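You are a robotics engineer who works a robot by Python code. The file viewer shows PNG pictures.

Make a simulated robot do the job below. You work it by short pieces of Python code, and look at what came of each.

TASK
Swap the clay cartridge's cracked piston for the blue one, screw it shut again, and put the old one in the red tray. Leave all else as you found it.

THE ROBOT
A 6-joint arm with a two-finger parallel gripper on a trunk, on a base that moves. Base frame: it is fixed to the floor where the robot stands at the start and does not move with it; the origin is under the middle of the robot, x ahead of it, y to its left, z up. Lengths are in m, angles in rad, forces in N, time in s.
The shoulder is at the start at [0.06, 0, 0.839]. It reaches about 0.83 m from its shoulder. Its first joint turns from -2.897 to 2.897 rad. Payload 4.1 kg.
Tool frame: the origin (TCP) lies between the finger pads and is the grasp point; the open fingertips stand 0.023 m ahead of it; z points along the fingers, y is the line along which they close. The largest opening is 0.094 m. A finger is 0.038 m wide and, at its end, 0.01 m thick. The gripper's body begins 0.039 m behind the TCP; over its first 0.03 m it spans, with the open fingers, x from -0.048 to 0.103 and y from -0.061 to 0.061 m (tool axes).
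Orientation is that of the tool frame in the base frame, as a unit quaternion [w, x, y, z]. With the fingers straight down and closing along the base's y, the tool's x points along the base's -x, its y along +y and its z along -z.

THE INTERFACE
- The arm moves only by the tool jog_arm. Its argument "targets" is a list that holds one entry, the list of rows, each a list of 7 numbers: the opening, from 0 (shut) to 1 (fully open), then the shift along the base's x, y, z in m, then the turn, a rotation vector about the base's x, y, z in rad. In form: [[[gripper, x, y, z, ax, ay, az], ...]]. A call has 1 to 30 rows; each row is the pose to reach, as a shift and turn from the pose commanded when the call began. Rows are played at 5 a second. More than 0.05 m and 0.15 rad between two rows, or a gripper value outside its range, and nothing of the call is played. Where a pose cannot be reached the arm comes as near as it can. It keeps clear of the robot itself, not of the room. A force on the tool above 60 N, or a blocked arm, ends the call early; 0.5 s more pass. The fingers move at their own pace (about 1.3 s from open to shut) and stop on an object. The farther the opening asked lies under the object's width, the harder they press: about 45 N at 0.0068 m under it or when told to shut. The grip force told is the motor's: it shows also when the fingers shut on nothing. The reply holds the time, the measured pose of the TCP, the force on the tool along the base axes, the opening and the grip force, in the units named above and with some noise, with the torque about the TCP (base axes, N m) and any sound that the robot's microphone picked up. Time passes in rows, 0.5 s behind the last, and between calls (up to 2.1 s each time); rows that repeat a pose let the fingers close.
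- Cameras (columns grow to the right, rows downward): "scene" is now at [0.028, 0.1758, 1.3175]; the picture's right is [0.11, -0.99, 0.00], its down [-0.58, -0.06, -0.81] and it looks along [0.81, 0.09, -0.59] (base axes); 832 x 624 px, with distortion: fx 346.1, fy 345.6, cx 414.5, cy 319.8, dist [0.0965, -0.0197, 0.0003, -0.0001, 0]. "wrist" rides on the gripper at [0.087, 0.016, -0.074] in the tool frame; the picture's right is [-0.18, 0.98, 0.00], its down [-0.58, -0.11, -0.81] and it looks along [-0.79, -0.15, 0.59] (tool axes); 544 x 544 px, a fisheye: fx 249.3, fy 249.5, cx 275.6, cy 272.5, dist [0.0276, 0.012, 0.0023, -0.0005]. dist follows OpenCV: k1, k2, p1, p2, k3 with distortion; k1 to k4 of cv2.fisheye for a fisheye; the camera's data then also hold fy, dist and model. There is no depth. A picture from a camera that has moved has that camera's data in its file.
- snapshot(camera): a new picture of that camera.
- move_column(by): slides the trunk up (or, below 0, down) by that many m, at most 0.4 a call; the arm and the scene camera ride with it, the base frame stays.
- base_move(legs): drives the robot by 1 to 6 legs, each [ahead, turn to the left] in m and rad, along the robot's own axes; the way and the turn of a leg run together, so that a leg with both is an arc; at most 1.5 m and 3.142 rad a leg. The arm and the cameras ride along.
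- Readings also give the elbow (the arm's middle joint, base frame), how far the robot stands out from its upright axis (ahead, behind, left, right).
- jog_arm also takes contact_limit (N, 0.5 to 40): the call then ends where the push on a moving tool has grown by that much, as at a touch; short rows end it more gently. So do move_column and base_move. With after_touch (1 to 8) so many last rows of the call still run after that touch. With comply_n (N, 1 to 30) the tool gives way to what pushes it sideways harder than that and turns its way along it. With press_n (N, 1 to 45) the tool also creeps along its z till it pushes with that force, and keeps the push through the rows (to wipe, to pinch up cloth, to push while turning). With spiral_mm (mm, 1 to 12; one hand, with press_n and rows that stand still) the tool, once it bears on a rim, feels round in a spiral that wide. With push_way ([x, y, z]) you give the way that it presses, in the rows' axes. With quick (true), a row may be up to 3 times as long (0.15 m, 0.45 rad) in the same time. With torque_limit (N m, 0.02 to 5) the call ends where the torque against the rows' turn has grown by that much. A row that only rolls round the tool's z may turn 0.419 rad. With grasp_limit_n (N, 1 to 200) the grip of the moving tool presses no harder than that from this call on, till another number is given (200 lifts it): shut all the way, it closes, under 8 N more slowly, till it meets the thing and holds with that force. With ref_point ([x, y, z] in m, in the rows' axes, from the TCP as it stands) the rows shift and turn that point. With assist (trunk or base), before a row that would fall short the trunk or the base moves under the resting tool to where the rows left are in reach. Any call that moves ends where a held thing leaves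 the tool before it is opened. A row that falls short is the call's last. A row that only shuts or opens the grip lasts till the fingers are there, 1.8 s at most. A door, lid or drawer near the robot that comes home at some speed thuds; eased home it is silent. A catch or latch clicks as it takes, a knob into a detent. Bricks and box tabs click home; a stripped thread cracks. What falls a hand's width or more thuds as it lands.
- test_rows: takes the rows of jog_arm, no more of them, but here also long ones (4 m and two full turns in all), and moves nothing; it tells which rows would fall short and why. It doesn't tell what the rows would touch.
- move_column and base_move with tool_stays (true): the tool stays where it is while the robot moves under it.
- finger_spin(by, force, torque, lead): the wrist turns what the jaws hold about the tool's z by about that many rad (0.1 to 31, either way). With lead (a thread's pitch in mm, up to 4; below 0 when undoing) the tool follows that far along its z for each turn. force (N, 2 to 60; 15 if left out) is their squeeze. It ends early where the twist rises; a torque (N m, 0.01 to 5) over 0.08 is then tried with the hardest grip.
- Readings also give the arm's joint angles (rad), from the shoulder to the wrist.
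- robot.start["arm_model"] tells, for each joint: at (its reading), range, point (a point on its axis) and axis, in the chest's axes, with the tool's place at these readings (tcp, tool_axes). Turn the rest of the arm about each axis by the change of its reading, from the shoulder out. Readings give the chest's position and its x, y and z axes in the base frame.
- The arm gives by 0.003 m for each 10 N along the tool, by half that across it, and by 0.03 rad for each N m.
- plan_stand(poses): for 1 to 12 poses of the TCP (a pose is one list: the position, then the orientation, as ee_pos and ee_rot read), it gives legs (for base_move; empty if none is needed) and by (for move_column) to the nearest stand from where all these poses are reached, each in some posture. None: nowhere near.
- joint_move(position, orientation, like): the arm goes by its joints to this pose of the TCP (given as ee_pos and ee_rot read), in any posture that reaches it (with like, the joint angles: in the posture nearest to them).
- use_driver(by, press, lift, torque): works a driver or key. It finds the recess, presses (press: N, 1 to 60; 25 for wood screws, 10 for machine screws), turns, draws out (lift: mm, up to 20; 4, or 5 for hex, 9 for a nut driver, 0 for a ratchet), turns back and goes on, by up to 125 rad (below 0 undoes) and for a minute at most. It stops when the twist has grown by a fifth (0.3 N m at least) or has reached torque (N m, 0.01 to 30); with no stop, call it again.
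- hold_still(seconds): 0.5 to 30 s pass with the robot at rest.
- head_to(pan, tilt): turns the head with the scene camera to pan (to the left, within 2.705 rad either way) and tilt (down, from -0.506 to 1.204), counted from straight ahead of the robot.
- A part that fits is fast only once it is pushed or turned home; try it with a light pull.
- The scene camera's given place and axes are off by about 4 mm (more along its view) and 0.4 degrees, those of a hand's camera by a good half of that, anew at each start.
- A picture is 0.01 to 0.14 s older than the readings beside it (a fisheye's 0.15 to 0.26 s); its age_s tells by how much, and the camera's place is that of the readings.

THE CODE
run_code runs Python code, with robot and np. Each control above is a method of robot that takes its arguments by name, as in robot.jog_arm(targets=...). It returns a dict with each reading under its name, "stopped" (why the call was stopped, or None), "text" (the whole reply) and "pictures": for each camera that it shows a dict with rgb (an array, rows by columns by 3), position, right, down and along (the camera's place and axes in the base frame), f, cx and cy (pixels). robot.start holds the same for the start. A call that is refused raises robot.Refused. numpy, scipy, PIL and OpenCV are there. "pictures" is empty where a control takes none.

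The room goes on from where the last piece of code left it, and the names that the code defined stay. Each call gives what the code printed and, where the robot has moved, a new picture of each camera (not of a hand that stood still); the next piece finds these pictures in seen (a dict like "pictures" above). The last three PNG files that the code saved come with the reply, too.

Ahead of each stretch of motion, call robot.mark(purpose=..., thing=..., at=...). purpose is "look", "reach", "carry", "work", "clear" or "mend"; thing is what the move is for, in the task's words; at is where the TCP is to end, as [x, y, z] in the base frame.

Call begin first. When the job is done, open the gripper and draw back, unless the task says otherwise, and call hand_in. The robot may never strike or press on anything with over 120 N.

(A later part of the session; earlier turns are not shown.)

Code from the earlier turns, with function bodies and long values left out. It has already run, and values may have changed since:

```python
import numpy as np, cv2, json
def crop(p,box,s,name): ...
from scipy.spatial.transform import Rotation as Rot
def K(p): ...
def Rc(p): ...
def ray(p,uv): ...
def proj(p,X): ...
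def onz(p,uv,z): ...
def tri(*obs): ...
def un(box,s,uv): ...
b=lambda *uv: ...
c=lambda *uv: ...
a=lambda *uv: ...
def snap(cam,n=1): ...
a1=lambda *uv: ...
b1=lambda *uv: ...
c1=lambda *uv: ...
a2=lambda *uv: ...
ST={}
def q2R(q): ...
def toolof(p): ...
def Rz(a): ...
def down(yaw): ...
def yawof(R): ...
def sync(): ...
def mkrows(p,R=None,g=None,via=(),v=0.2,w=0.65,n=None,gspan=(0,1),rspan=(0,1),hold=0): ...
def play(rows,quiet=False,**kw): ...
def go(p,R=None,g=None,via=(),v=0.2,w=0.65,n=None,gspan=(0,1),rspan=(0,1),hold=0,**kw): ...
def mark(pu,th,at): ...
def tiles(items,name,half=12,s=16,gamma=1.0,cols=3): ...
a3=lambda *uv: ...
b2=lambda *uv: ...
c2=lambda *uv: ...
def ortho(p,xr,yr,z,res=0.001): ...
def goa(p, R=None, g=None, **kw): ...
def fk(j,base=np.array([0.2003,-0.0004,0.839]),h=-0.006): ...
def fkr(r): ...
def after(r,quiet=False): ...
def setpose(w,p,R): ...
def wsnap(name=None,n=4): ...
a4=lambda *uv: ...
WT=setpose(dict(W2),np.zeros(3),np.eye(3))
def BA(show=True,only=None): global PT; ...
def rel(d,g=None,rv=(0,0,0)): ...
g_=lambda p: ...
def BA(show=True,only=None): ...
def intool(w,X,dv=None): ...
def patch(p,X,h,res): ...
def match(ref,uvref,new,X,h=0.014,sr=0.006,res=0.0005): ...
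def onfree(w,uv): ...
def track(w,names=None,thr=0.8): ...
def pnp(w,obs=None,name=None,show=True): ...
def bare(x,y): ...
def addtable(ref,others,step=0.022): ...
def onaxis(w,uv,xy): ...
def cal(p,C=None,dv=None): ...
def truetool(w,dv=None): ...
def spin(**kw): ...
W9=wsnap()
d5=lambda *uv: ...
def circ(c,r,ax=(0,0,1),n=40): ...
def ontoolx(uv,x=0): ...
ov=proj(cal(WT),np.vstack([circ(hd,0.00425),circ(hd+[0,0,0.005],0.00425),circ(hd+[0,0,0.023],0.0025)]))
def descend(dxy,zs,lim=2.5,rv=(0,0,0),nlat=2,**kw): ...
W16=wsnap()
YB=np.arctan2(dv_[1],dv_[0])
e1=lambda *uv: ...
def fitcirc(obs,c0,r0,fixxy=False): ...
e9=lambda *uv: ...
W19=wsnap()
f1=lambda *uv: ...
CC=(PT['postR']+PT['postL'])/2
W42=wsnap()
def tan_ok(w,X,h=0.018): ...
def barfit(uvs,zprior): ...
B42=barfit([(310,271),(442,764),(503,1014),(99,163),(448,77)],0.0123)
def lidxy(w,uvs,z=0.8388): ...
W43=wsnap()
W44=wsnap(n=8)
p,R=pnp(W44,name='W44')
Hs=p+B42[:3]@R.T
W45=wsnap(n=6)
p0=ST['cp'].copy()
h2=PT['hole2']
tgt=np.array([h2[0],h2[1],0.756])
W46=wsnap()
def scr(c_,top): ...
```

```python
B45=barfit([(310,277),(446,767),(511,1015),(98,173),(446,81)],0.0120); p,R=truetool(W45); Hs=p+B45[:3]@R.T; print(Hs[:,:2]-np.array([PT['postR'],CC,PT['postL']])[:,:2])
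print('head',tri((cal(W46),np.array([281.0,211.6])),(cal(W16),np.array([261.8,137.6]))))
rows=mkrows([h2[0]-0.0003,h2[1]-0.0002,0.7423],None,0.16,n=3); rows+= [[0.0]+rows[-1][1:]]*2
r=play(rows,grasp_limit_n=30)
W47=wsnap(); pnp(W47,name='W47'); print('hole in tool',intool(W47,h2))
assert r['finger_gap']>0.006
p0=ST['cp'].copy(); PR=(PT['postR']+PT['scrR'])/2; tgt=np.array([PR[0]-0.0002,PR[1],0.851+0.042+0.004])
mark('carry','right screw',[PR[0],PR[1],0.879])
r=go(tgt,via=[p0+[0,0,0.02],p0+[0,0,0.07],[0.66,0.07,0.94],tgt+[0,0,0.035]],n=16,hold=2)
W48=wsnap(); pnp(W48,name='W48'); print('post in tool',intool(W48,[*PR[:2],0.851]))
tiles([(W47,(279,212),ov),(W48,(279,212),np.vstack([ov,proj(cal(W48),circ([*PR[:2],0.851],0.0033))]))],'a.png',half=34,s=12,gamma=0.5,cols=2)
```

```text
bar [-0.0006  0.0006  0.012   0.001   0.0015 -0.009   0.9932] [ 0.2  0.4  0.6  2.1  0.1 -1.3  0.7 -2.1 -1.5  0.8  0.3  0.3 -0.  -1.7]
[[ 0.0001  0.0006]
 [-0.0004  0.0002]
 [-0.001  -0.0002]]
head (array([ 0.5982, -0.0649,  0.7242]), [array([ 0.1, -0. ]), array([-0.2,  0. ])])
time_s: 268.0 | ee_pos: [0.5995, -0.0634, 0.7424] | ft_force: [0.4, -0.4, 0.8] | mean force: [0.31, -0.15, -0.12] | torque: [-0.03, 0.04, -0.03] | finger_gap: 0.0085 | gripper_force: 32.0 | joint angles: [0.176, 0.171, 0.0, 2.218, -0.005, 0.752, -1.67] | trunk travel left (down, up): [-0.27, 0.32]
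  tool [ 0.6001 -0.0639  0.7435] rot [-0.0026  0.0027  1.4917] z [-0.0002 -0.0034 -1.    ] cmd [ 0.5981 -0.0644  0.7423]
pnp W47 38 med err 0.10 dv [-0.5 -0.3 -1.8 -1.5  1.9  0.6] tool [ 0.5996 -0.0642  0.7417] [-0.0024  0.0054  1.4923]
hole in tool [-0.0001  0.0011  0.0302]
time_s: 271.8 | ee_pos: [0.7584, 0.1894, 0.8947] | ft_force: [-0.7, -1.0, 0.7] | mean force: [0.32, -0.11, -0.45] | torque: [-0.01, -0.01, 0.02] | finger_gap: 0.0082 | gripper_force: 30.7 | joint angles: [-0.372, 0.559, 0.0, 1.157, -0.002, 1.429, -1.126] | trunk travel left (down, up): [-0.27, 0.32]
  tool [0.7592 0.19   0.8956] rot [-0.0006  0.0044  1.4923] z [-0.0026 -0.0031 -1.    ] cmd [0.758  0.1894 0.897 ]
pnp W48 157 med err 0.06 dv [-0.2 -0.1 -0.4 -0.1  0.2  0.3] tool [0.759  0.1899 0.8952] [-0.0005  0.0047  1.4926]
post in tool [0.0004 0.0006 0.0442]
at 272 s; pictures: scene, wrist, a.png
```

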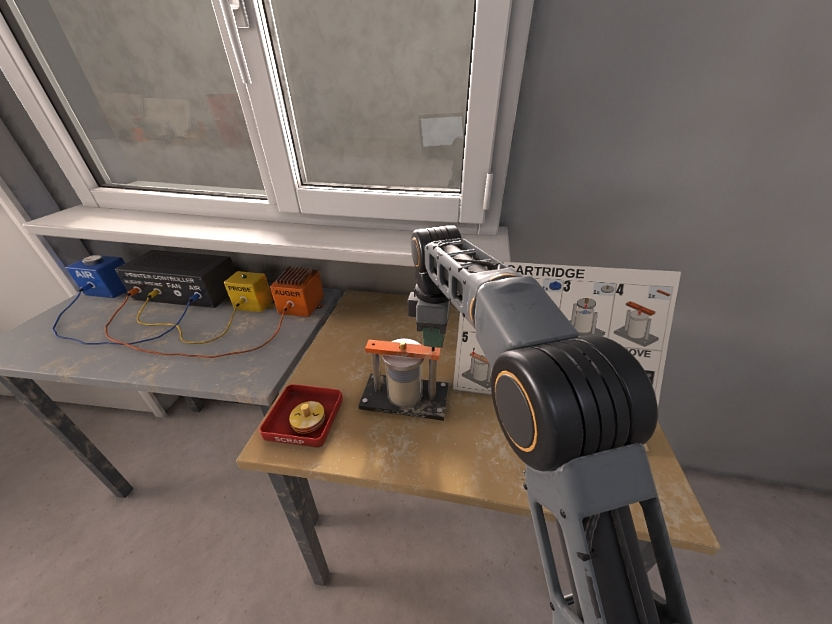

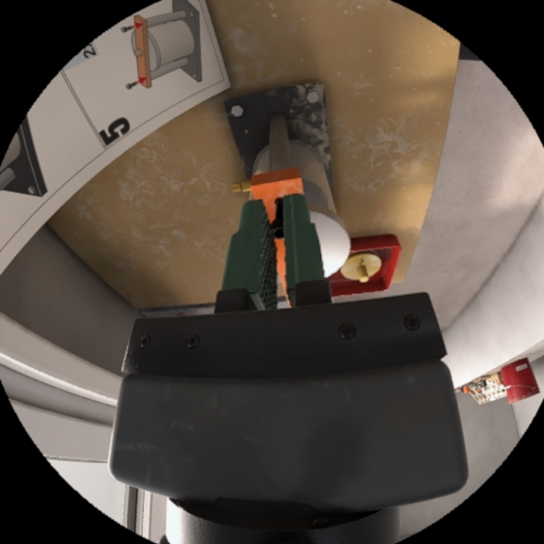

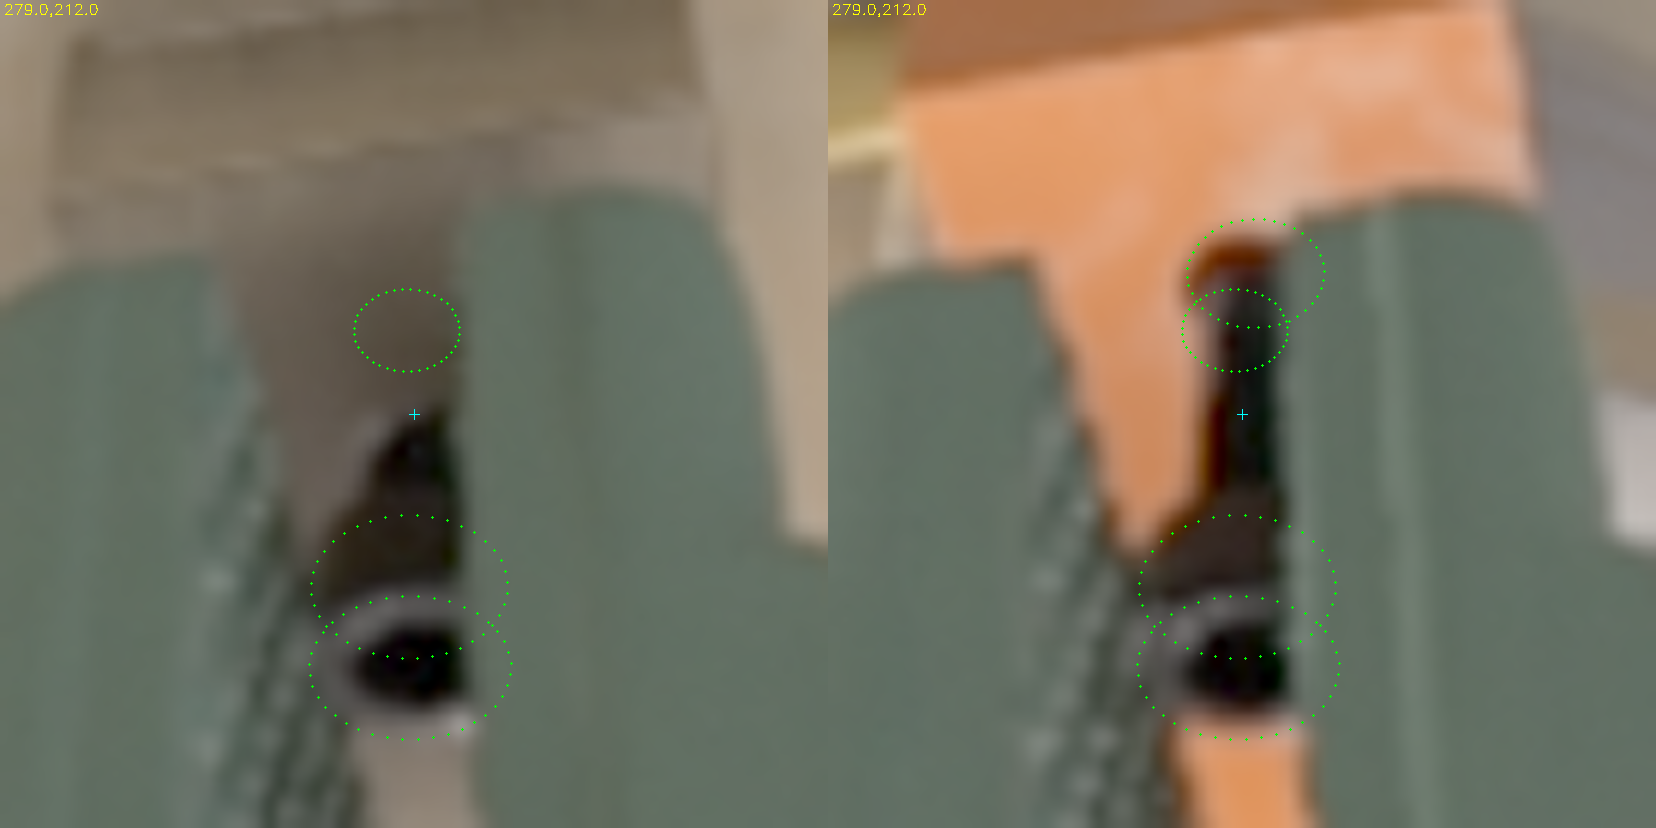

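```python
c0=ST['cp'].copy()
r=descend([0.0005,0.0003],np.array([1.5,3.5,5.5,8,11,14,16,17.5,18.5,19.4,20.2,21,21.8,22.6,23.4])/1000,lim=3)
W49=wsnap(); pnp(W49,name='W49'); print('post in tool',intool(W49,[*PR[:2],0.851]))
tiles([(W9,(279,212),np.vstack([ov,proj(cal(W9),circ([*PR[:2],0.851],0.0033))])),(W49,(279,212),np.vstack([ov,proj(cal(W49),circ([*PR[:2],0.851],0.0033))]))],'a.png',half=34,s=12,gamma=0.5,cols=2)
```

```text
time_s: 274.0 | ee_pos: [0.7585, 0.1889, 0.8803] | ft_force: [-3.7, -0.8, -0.9] | torque: [0.0, 0.0, 0.02] | finger_gap: 0.0082 | gripper_force: 31.3 | joint angles: [-0.372, 0.56, 0.0, 1.197, -0.002, 1.389, -1.126] | stopped in row 8: the force on the tool changed by as much as was asked; the commanded pose now lies on the row's line, as far along as the tool got
  tool [0.7585 0.1898 0.8805] rot [-0.0002  0.0054  1.4924] z [-0.0035 -0.0035 -1.    ] cmd [0.7585 0.1897 0.8736]
  STOP: stopped in row 8: the force on the tool changed by as much as was asked; the commanded pose now lies on the row's line, as far along as the tool got
pnp W49 157 med err 0.06 dv [-0.3 -0.4 -0.6 -0.5  1.7  0.6] tool [0.7583 0.1894 0.8799] [0.0007 0.0072 1.4929]
post in tool [-0.0002 -0.0001  0.0289]
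at 274 s; pictures: scene, wrist, a.png
```

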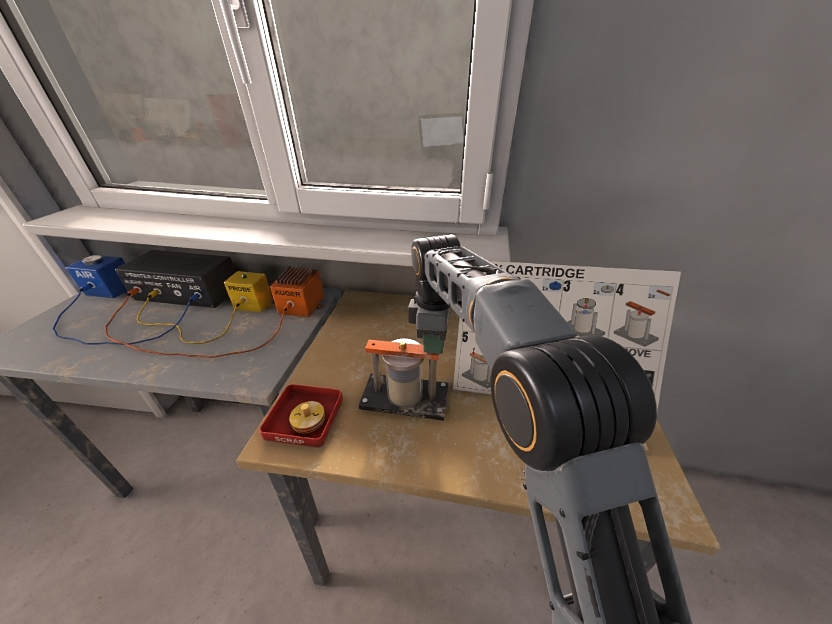

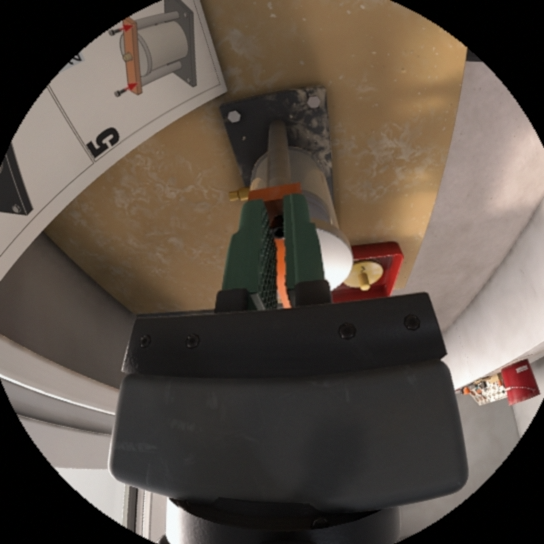

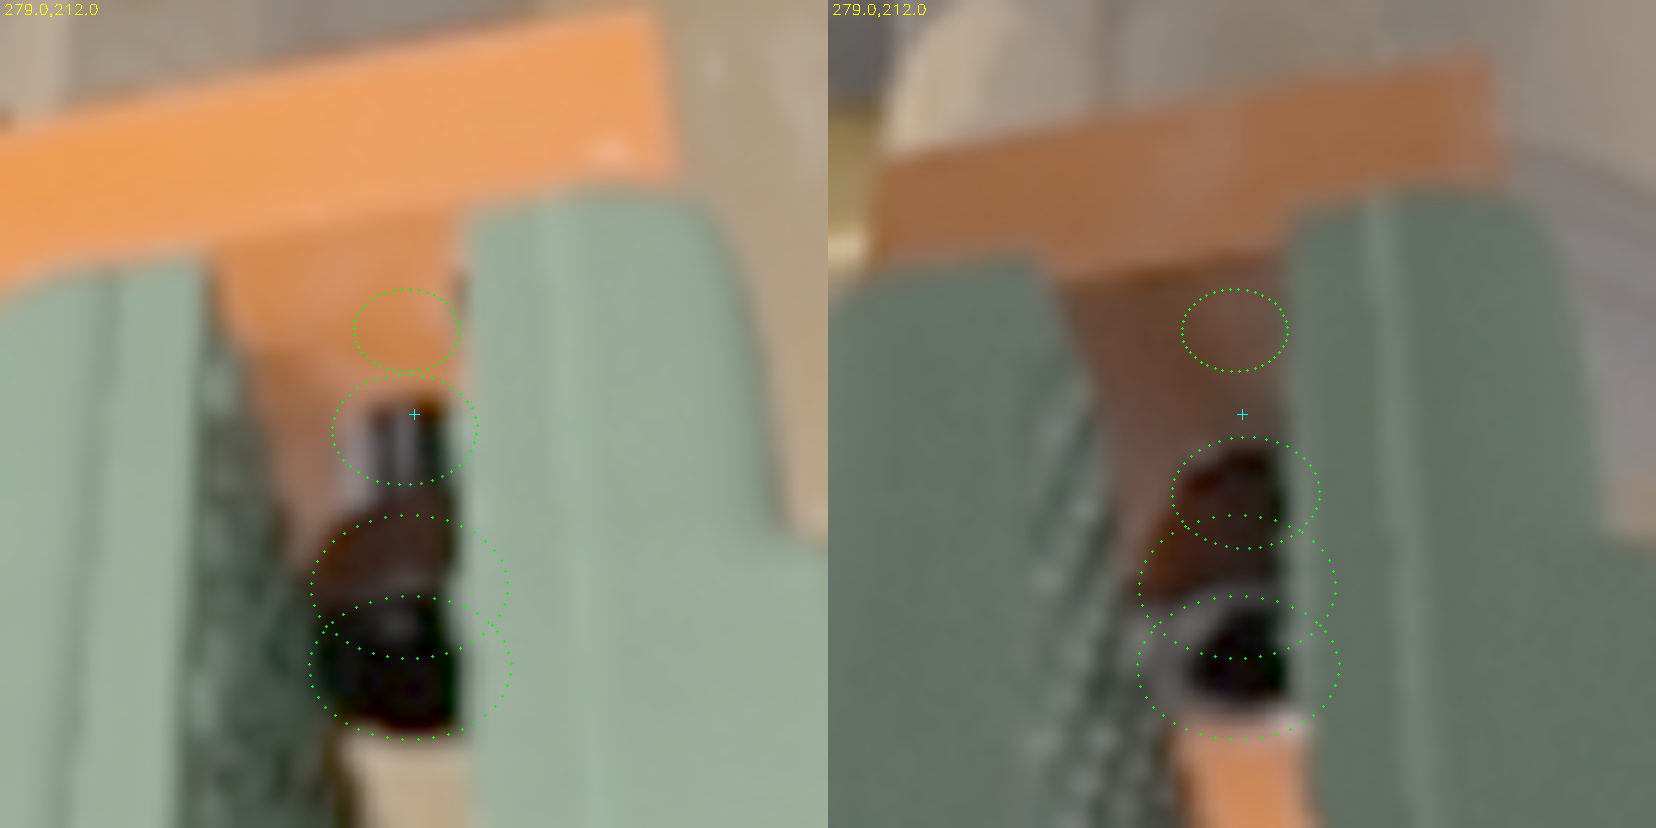

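```python
mark('work','right screw',[PR[0],PR[1],0.875])
r=play([rel([-0.0003,0,0],None,[0.001,-0.002,0])]*4,press_n=3)
W50=wsnap(); pnp(W50,name='W50'); print('post in tool',intool(W50,[*PR[:2],0.851]))
tiles([(w,(279,212),np.vstack([ov,proj(cal(w),circ([*PR[:2],0.851],0.0033))])) for w in (W49,W50)],'a.png',half=34,s=12,gamma=0.5,cols=2)
```

```text
time_s: 275.3 | ee_pos: [0.7584, 0.1889, 0.8803] | ft_force: [-2.5, -1.2, 2.5] | mean force: [-3.35, -0.66, 3.63] | torque: [0.01, 0.11, 0.02] | finger_gap: 0.0082 | gripper_force: 31.1 | joint angles: [-0.372, 0.557, 0.0, 1.204, -0.003, 1.381, -1.126]
  tool [0.7584 0.1896 0.8798] rot [-0.0028  0.0018  1.4926] z [ 0.0006 -0.0029 -1.    ] cmd [0.7582 0.1898 0.8805]
  STOP: None
pnp W50 157 med err 0.06 dv [-0.2 -0.2  0.1 -0.1  5.3  0.4] tool [0.7582 0.1893 0.8799] [0.001  0.0061 1.493 ]
post in tool [-0.0002 -0.0002  0.0289]
at 275 s; pictures: scene, wrist, a.png
```

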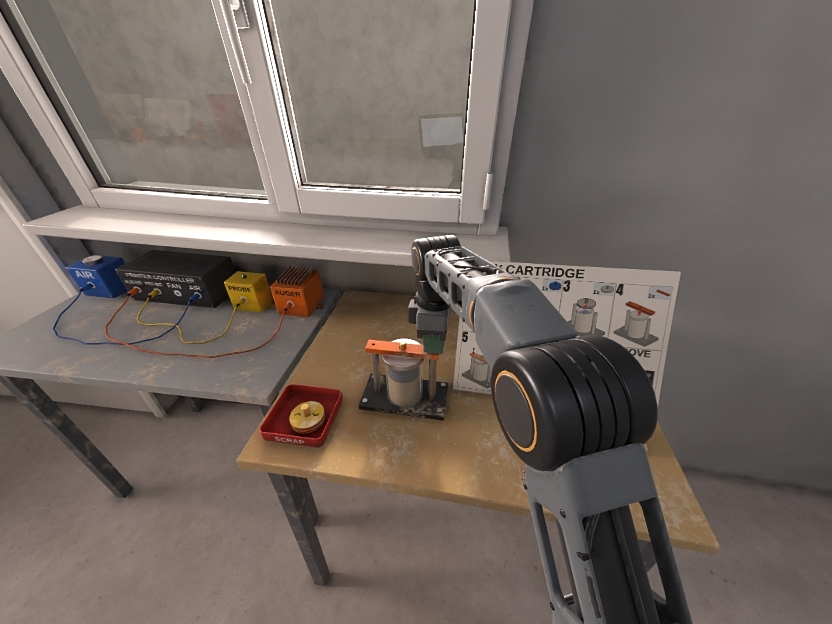

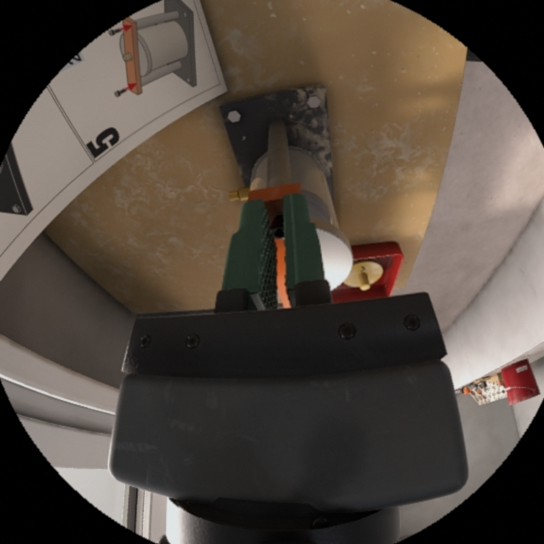

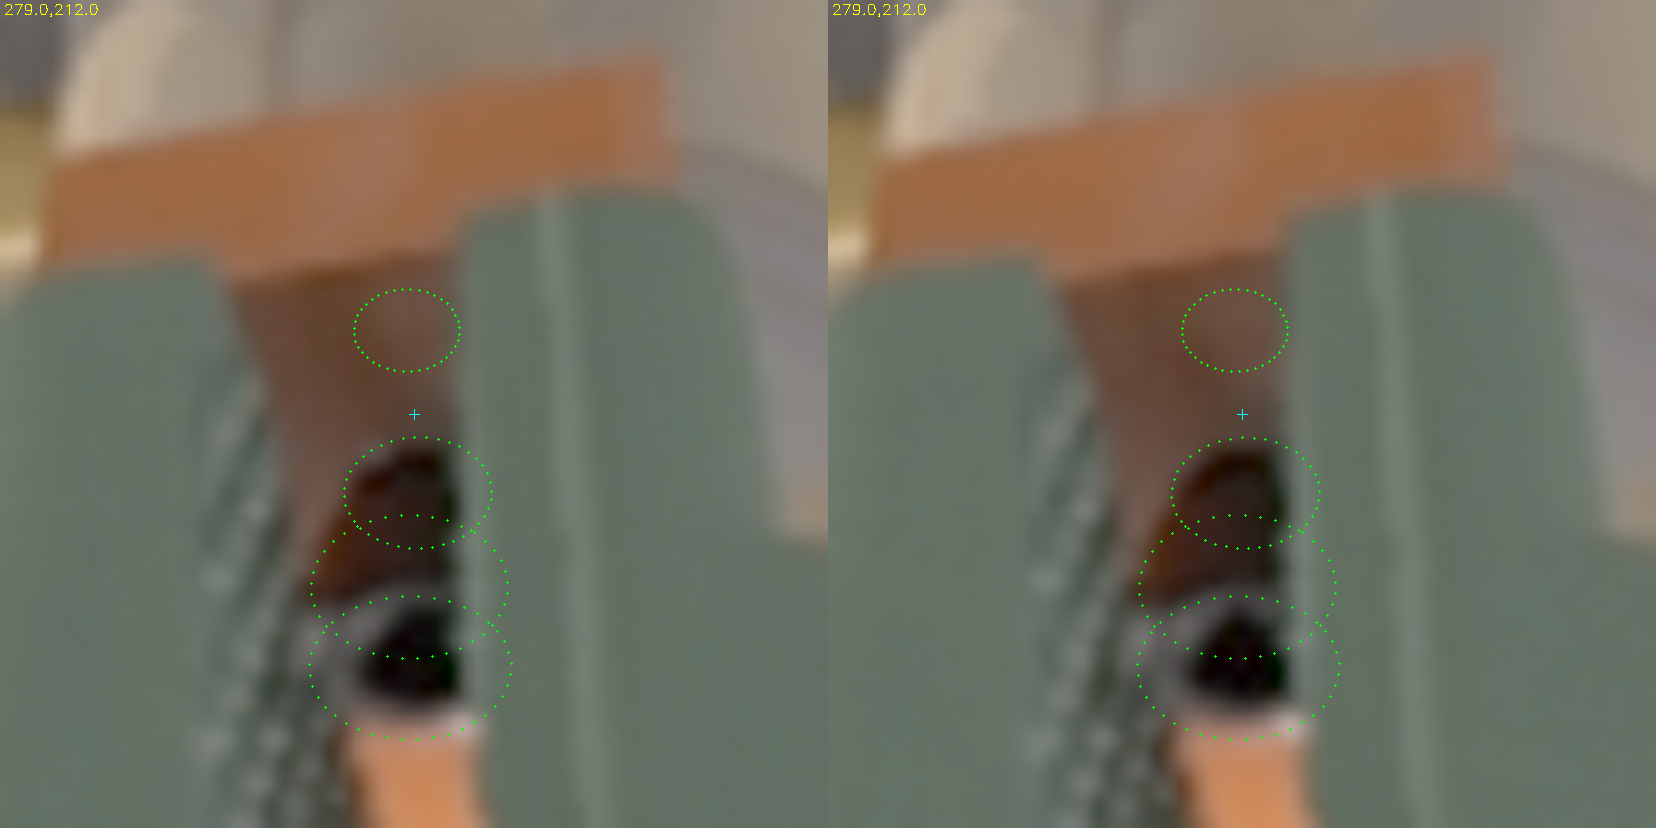

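```python
r=play([rel([0.0003,0,0.0012]),rel([0.0007,0,0.0012]),rel([0.0008,0,0.0006])]+[rel([0.0008,0,-z/1000]) for z in (0,0.6,1.2,1.8,2.4,3.0,3.6)],contact_limit=5)
W51=wsnap(); pnp(W51,name='W51'); print('post in tool',intool(W51,[*PR[:2],0.851]))
tiles([(w,(279,212),np.vstack([ov,proj(cal(w),circ([*PR[:2],0.851],0.0033))])) for w in (W50,W51)],'a.png',half=34,s=12,gamma=0.5,cols=2)
```

```text
time_s: 277.8 | ee_pos: [0.7585, 0.1888, 0.8802] | ft_force: [-3.3, -0.7, 0.4] | torque: [-0.03, 0.06, 0.03] | finger_gap: 0.0082 | gripper_force: 30.9 | joint angles: [-0.372, 0.557, 0.0, 1.204, -0.003, 1.381, -1.126] | trunk travel left (down, up): [-0.27, 0.32] | stopped in row 10: the force on the tool changed by as much as was asked; the commanded pose now lies on the row's line, as far along as the tool got
  tool [0.7584 0.1896 0.8808] rot [-0.0028  0.0018  1.4926] z [ 0.0006 -0.0029 -1.    ] cmd [0.7592 0.1896 0.8762]
  STOP: stopped in row 10: the force on the tool changed by as much as was asked; the commanded pose now lies on the row's line, as far along as the tool got
pnp W51 157 med err 0.06 dv [-0.2 -0.3 -1.   0.3 -0.9  0.4] tool [0.7582 0.1893 0.8798] [-0.0032  0.0008  1.493 ]
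post in tool [-0.0003  0.      0.0288]
at 278 s; pictures: scene, wrist, a.png
```

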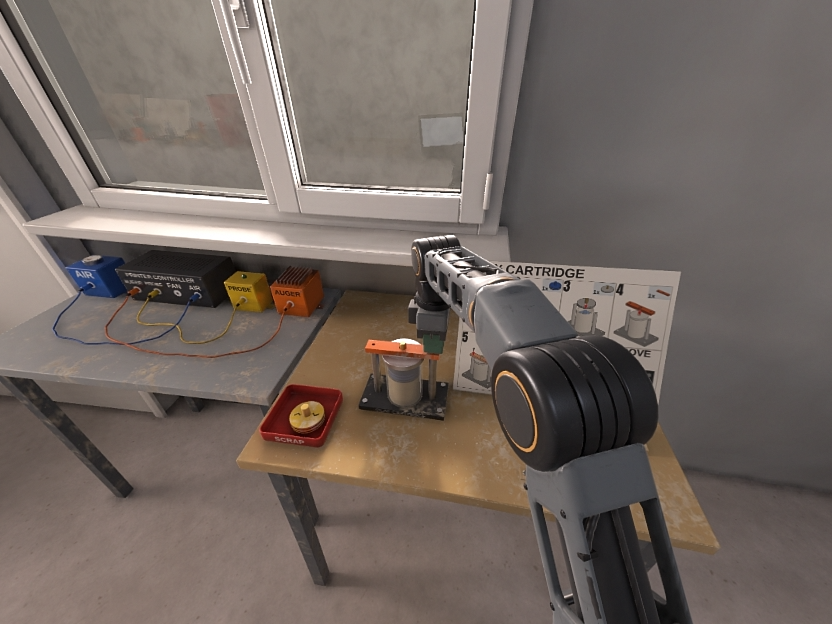

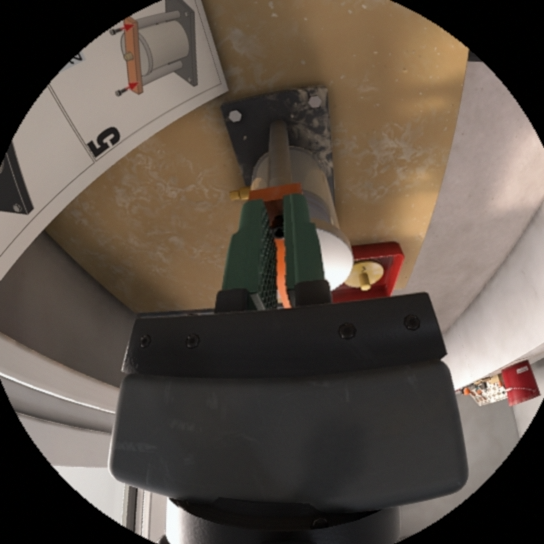

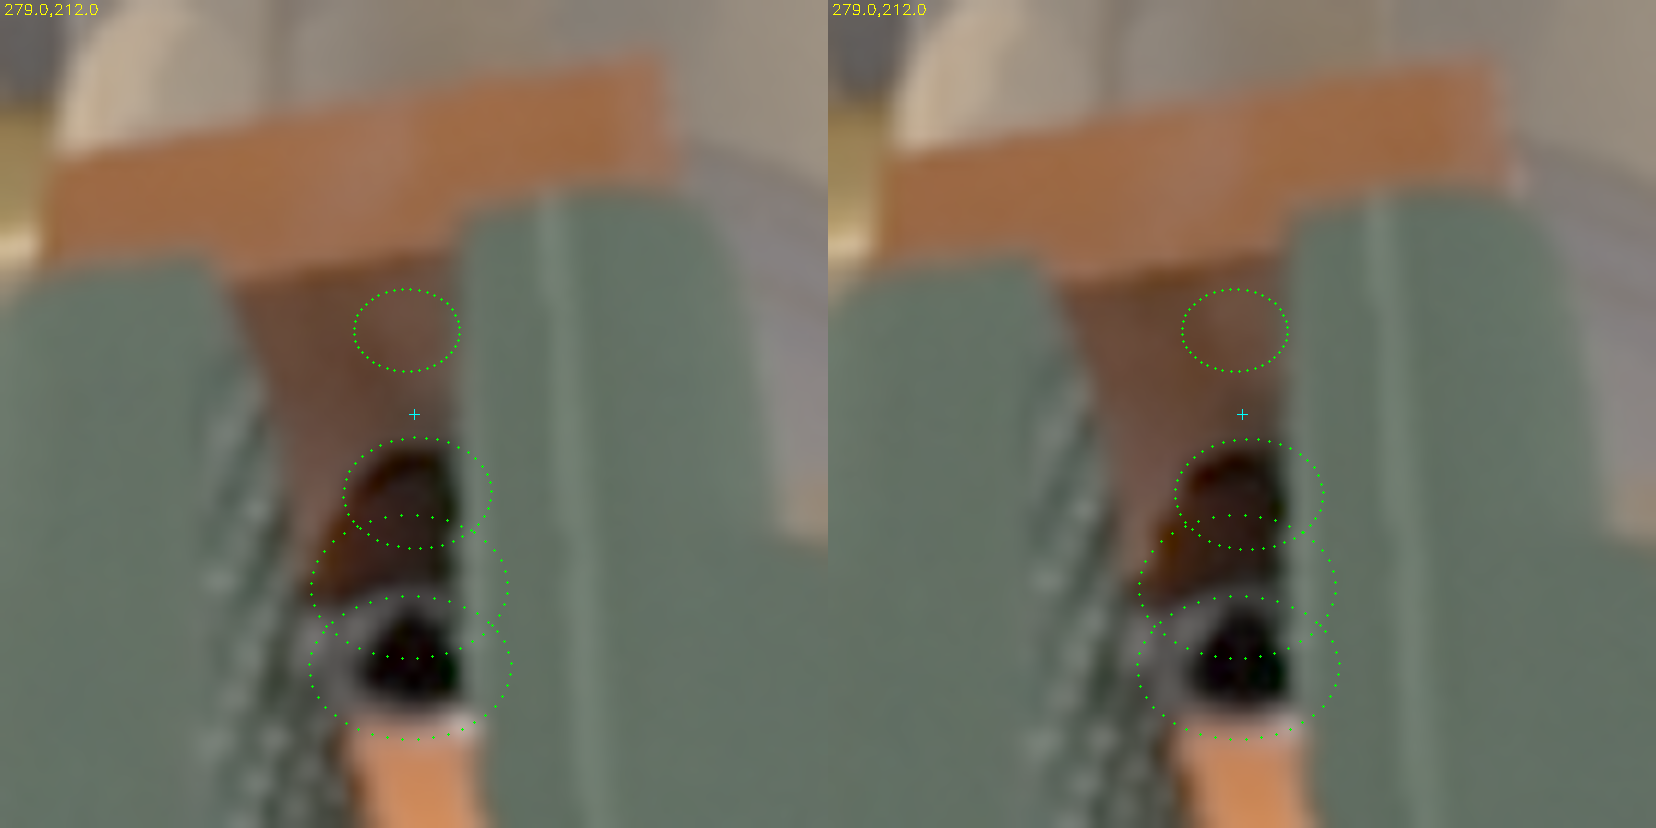

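```python
r=spin(by=25,force=20,lead=0.8)
W52=wsnap(); pnp(W52,name='W52'); print('post in tool',intool(W52,[*PR[:2],0.851]))
tiles([(W52,(279,222),proj(cal(W52),scr([*PR[:2],0.851],0.8588)))],'a.png',half=26,s=16,gamma=0.5,cols=1)
```

```text
time_s: 328.9 | ee_pos: [0.7564, 0.1894, 0.8759] | ft_force: [0.9, 0.4, -0.1] | mean force: [0.06, -0.13, 0.01] | torque: [0.04, -0.01, 0.0] | finger_gap: 0.0154 | gripper_force: 0.0 | joint angles: [-0.372, 0.559, 0.0, 1.211, 0.002, 1.374, 1.909] | fingers rolled: 24.993 | strokes: 9
  tool [0.758  0.1903 0.8764] rot [-0.0016  0.0031 -1.5434] z [-0.0031  0.0009 -1.    ] cmd [0.7584 0.1896 0.8808]
pnp W52 66 med err 0.06 dv [ 0.9 -1.1 -0.1  0.6  0.5 -0.9] tool [0.7589 0.1893 0.8763] [-0.0016  0.004  -1.5442]
post in tool [ 0.0001 -0.0005  0.0253]
at 329 s; pictures: scene, wrist, a.png
```

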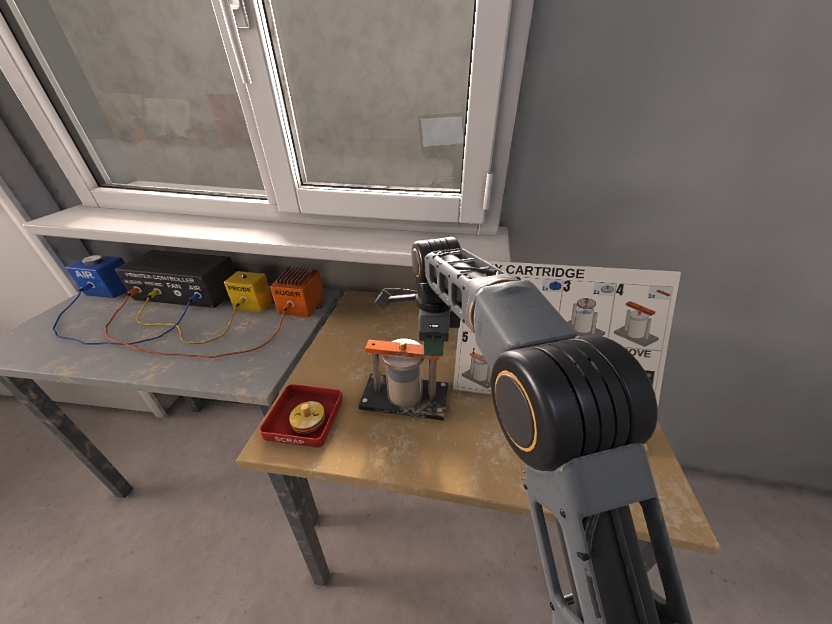

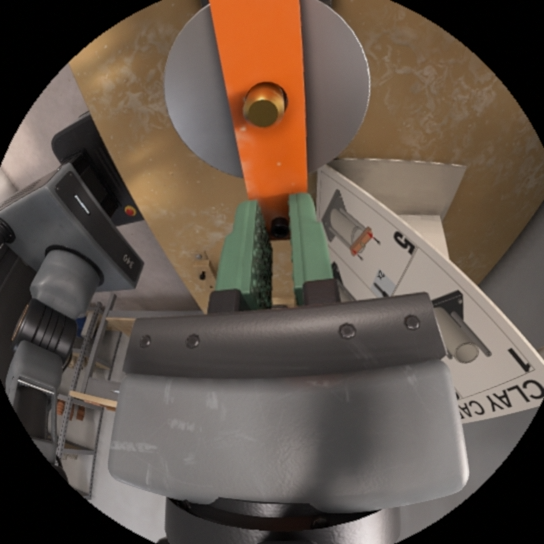

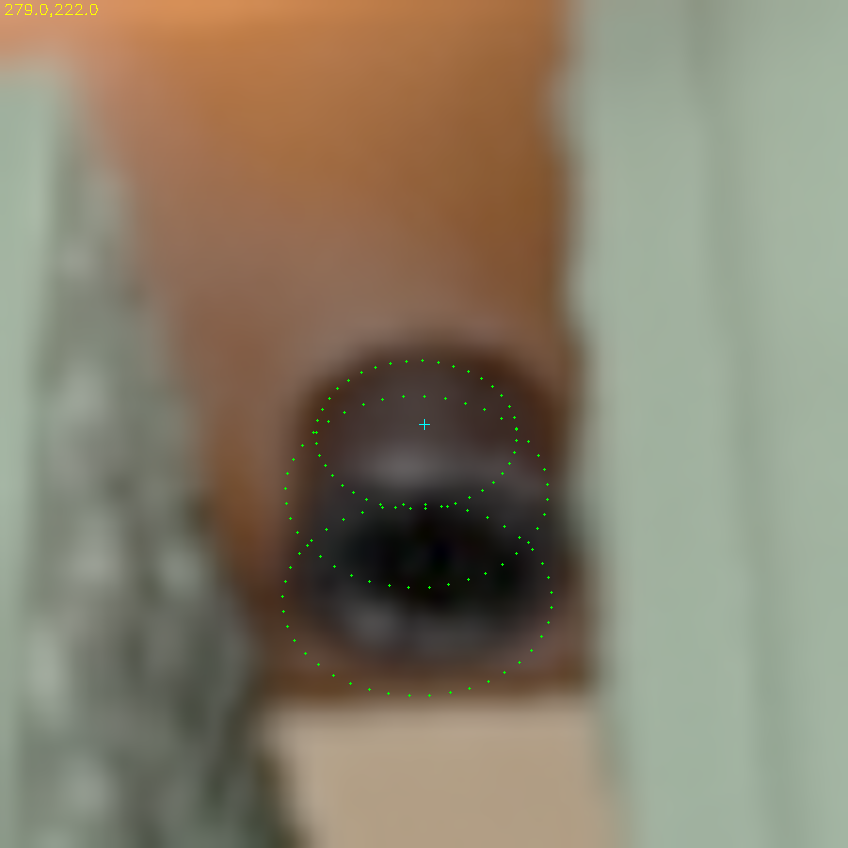

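```python
print(onaxis(W52,np.array([279.4,230.0]),PR))
ST['cp'],ST['cR']=truetool(W52); p0=ST['cp'].copy(); h1=PT['hole1']; tgt=np.array([h1[0],h1[1],0.752])
mark('reach','left screw',[h1[0],h1[1],0.742])
r=go(tgt,down(0.2),0.19,via=[p0+[0,0,0.02],p0+[0,0,0.045],[0.63,0.05,0.91],tgt+[0,0,0.06]],rspan=(0.06,0.93),n=18,hold=2)
W53=wsnap(); pnp(W53,name='W53'); print('hole in tool',intool(W53,h1))
tiles([(W53,(279,212),proj(cal(W53),scr(h1,0.7238)))],'b.png',half=26,s=16,gamma=0.5,cols=1)
```

```text
(np.float64(0.8565167224881424), array([-0.8348,  0.0044]))
time_s: 333.0 | ee_pos: [0.6, -0.0188, 0.75] | ft_force: [-0.2, 0.2, 0.0] | mean force: [-0.03, -0.01, -0.02] | torque: [0.03, 0.0, 0.0] | finger_gap: 0.0182 | gripper_force: 0.0 | joint angles: [0.047, 0.141, 0.0, 2.225, 0.002, 0.778, -0.25]
  tool [ 0.6008 -0.0186  0.751 ] rot [0.0018 0.0023 0.1956] z [-0.0025  0.0016 -1.    ] cmd [ 0.6016 -0.02    0.752 ]
pnp W53 41 med err 0.08 dv [ 0.1 -0.5 -0.7 -1.5  2.1 -0.2] tool [ 0.601  -0.0191  0.7502] [0.0005 0.0046 0.1955]
hole in tool [-0.0007 -0.0011  0.0386]
at 333 s; pictures: scene, wrist, b.png
```

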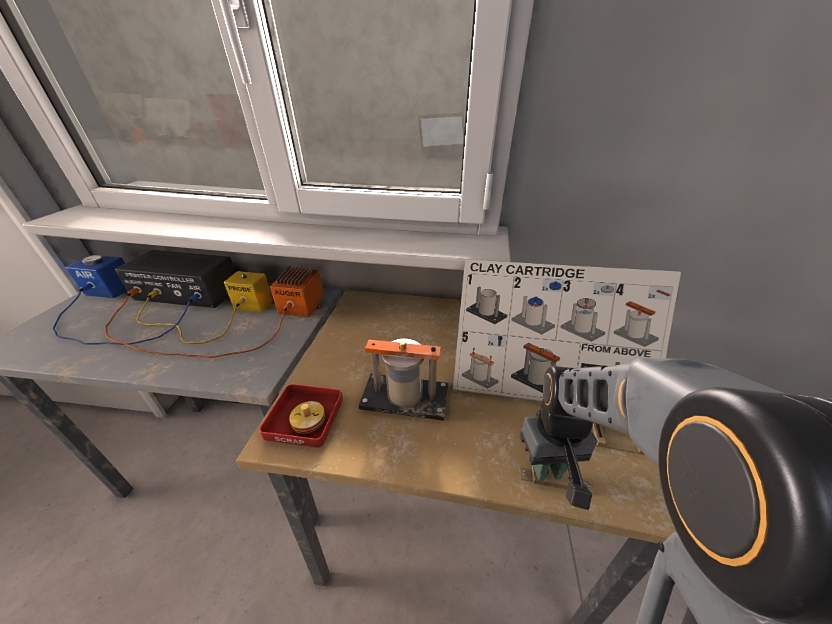

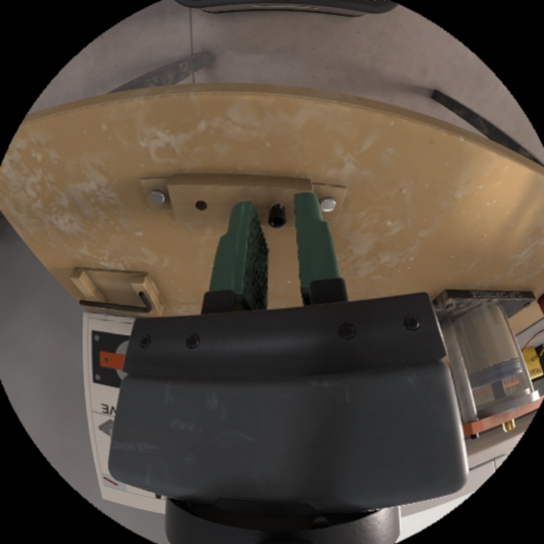

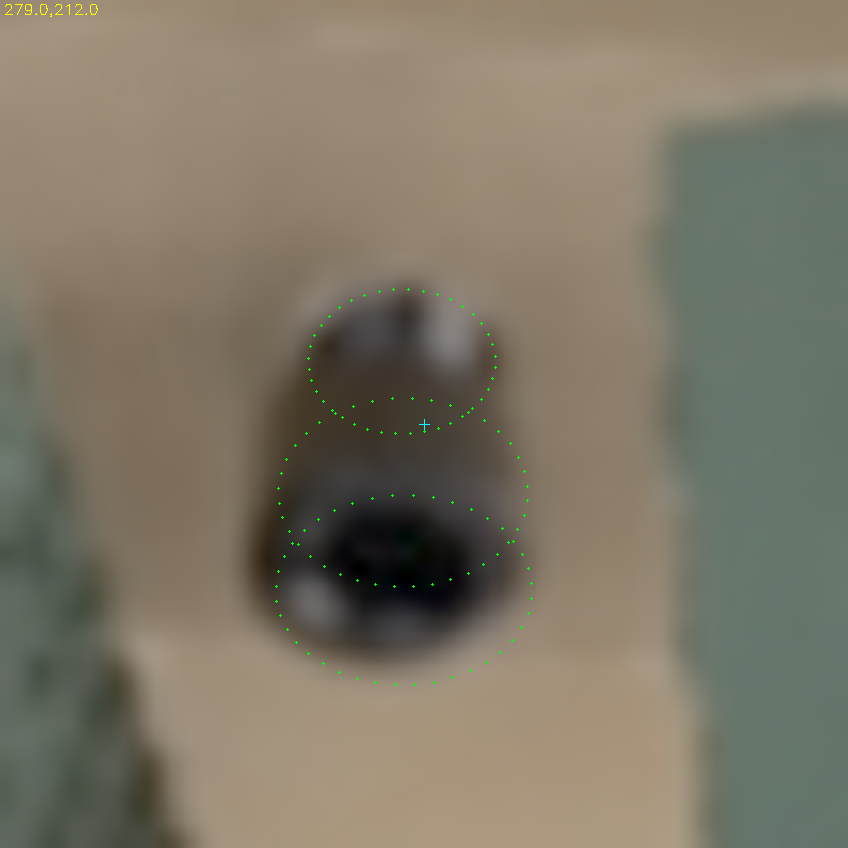

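```python
rows=mkrows(ST['cp']+[0,-0.0004,-0.0088],None,0.15,n=3); rows+= [[0.0]+rows[-1][1:]]*2
r=play(rows,grasp_limit_n=30)
W54=wsnap(); pnp(W54,name='W54'); print('hole in tool',intool(W54,h1))
assert r['finger_gap']>0.006
p0=ST['cp'].copy(); PL=(PT['postL']+PT['scrL'])/2; tgt=np.array([PL[0]-0.0003,PL[1]-0.0003,0.851+0.043+0.005])
mark('carry','left screw',[PL[0],PL[1],0.879])
r=go(tgt,Rot.from_rotvec([0,-0.0015,0]).as_matrix()@down(1.2),via=[p0+[0,0,0.02],p0+[0,0,0.07],[0.66,0.2,0.95],tgt+[0,0,0.035]],rspan=(0.08,0.93),n=19,hold=2); ST['cR']=down(1.2)
W55=wsnap(); pnp(W55,name='W55'); print('post in tool',intool(W55,[*PL[:2],0.851]))
tiles([(W54,(279,212),ov),(W55,(279,212),np.vstack([ov,proj(cal(W55),circ([*PL[:2],0.851],0.0033))]))],'a.png',half=34,s=12,gamma=0.5,cols=2)
```

```text
time_s: 334.6 | ee_pos: [0.5989, -0.0195, 0.7424] | ft_force: [0.8, -0.4, -0.1] | mean force: [0.4, -0.38, 0.43] | torque: [0.02, -0.03, -0.01] | finger_gap: 0.009 | gripper_force: 29.3 | joint angles: [0.047, 0.161, 0.0, 2.234, 0.0, 0.75, -0.255]
  tool [ 0.6003 -0.0188  0.7418] rot [0.0006 0.0035 0.2021] z [-0.0036  0.0002 -1.    ] cmd [ 0.6016 -0.0204  0.7432]
pnp W54 42 med err 0.11 dv [ 0.3 -0.2  0.  -0.7  0.2 -0.6] tool [ 0.6006 -0.0191  0.7418] [-0.0001  0.0038  0.2015]
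hole in tool [-0.0009 -0.0012  0.0302]
time_s: 338.9 | ee_pos: [0.764, 0.314, 0.9005] | ft_force: [0.2, -0.8, 0.0] | mean force: [0.25, 0.03, -0.2] | torque: [0.0, -0.01, -0.02] | finger_gap: 0.009 | gripper_force: 29.5 | joint angles: [-0.564, 0.885, 0.0, 0.592, -0.003, 1.67, -0.646]
  tool [0.7658 0.3141 0.8993] rot [-0.0029  0.006   1.2037] z [-0.0031 -0.0055 -1.    ] cmd [0.7676 0.3135 0.899 ]
pnp W55 104 med err 0.06 dv [ 0.1 -0.  -0.3  0.8  0.7  0.2] tool [0.7658 0.3141 0.899 ] [-0.0018  0.0061  1.2039]
post in tool [-0.0008 -0.0021  0.048 ]
at 339 s; pictures: scene, wrist, a.png
```

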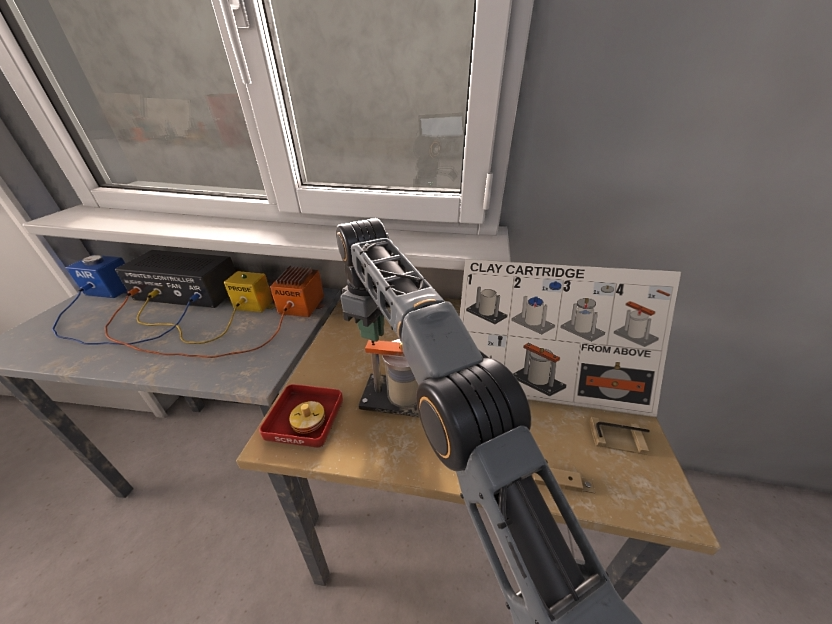

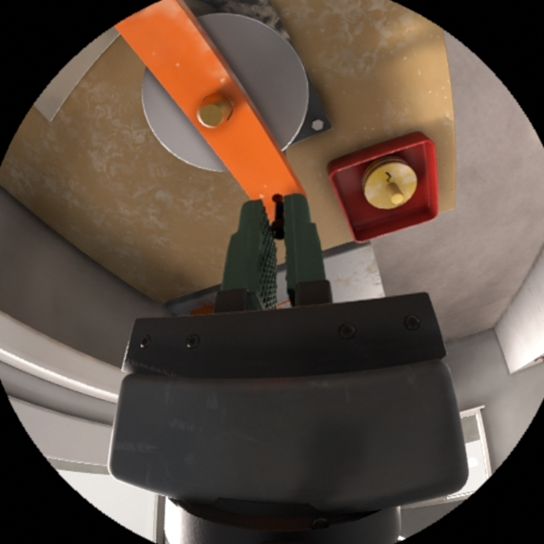

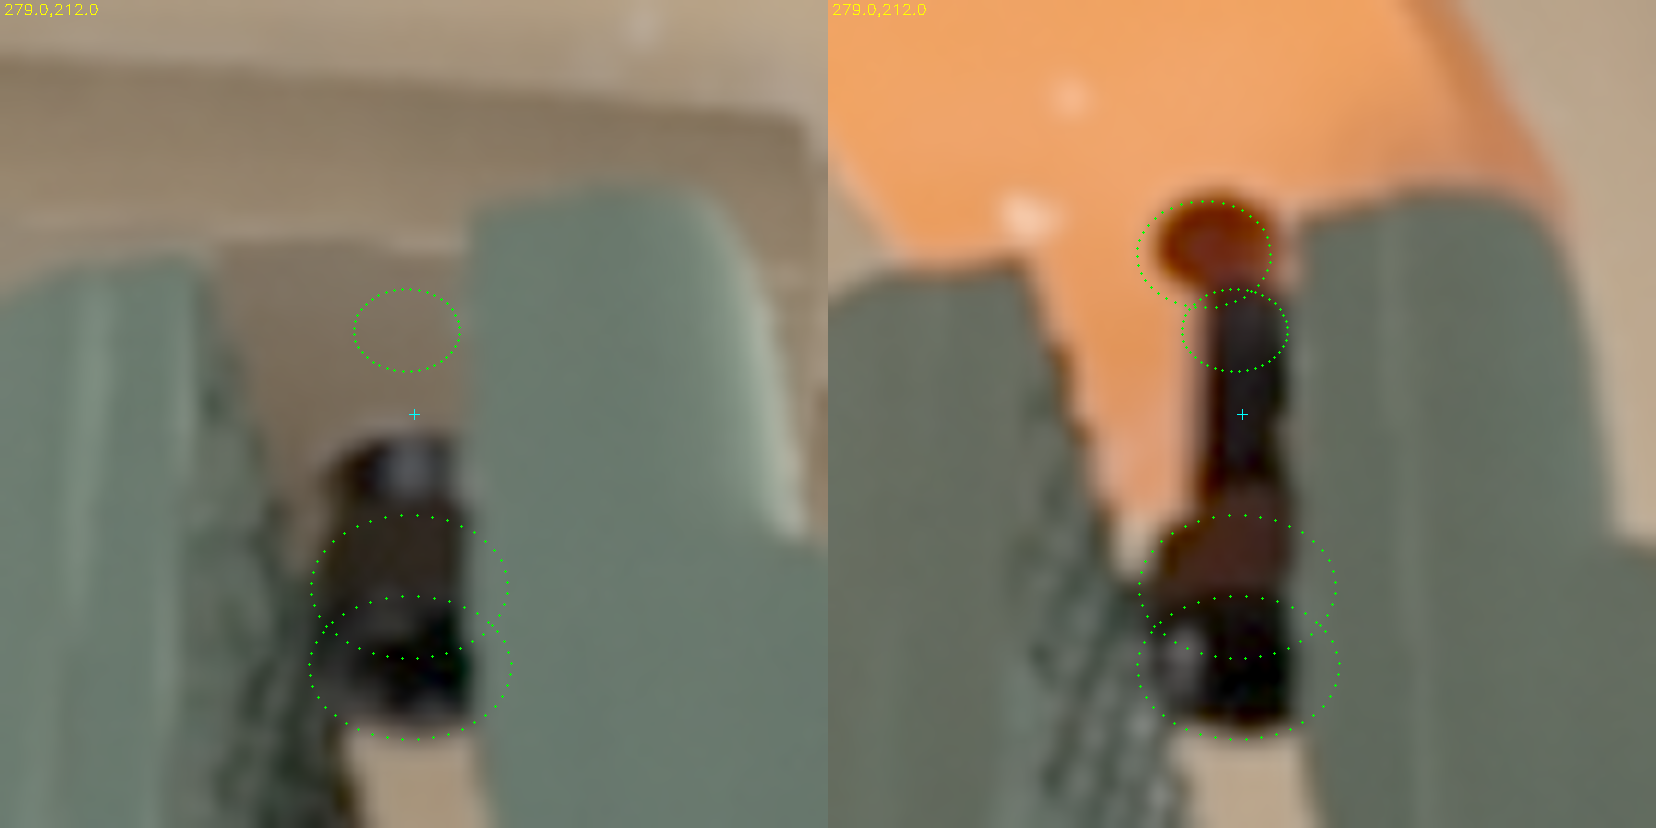

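```python
r=play([rel([0.0009,0,-0.0015]),rel([0.0013,0,-0.0028]),rel([0.0013,0,-0.003])],quiet=True)
w=wsnap(n=2); p,R=pnp(w); e=intool(w,[*PL[:2],0.851])+[0.0003,0.0003,0]-[0,0.0003,0]; print(e)
d=(R@[e[0],e[1],0])[:2]; print(d)
if np.linalg.norm(d)<0.0015:
    r=descend(d*0.7,np.array([0.7,1.8,3.5,5.5,8,10.5,12.5,14,15,15.9,16.7,17.5,18.3,19.1,19.9])/1000,lim=4)
W56=wsnap(); pnp(W56,name='W56'); print('post in tool',intool(W56,[*PL[:2],0.851]))
tiles([(w_,(279,212),np.vstack([ov,proj(cal(w_),circ([*PL[:2],0.851],0.0033))])) for w_ in (w,W56)],'a.png',half=34,s=12,gamma=0.5,cols=2)
```

```text
pnp None 104 med err 0.06 dv [-0.8  0.3 -0.9  1.9 -0.5  1.7] tool [0.7678 0.3133 0.8959] [-0.0015  0.0044  1.2034]
[-0.0004  0.      0.0449]
[0.0001 0.0004]
time_s: 342.8 | ee_pos: [0.7676, 0.3151, 0.8803] | ft_force: [-4.3, -1.6, -0.9] | torque: [0.01, 0.1, 0.01] | finger_gap: 0.0085 | gripper_force: 28.5 | joint angles: [-0.56, 0.885, 0.0, 0.651, -0.002, 1.616, -0.649] | stopped in row 12: the force on the tool changed by as much as was asked; the commanded pose now lies on the row's line, as far along as the tool got
  tool [0.7691 0.3135 0.8796] rot [-0.0016  0.0113  1.2029] z [-0.0079 -0.0072 -0.9999] cmd [0.769  0.3138 0.8761]
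  STOP: stopped in row 12: the force on the tool changed by as much as was asked; the commanded pose now lies on the row's line, as far along as the tool got
pnp W56 95 med err 0.06 dv [-0.6  0.3  0.1  1.4  0.1  1.3] tool [0.7685 0.3138 0.8797] [-0.0004  0.0105  1.2042]
post in tool [-0.0001  0.0004  0.0287]
at 343 s; pictures: scene, wrist, a.png
```

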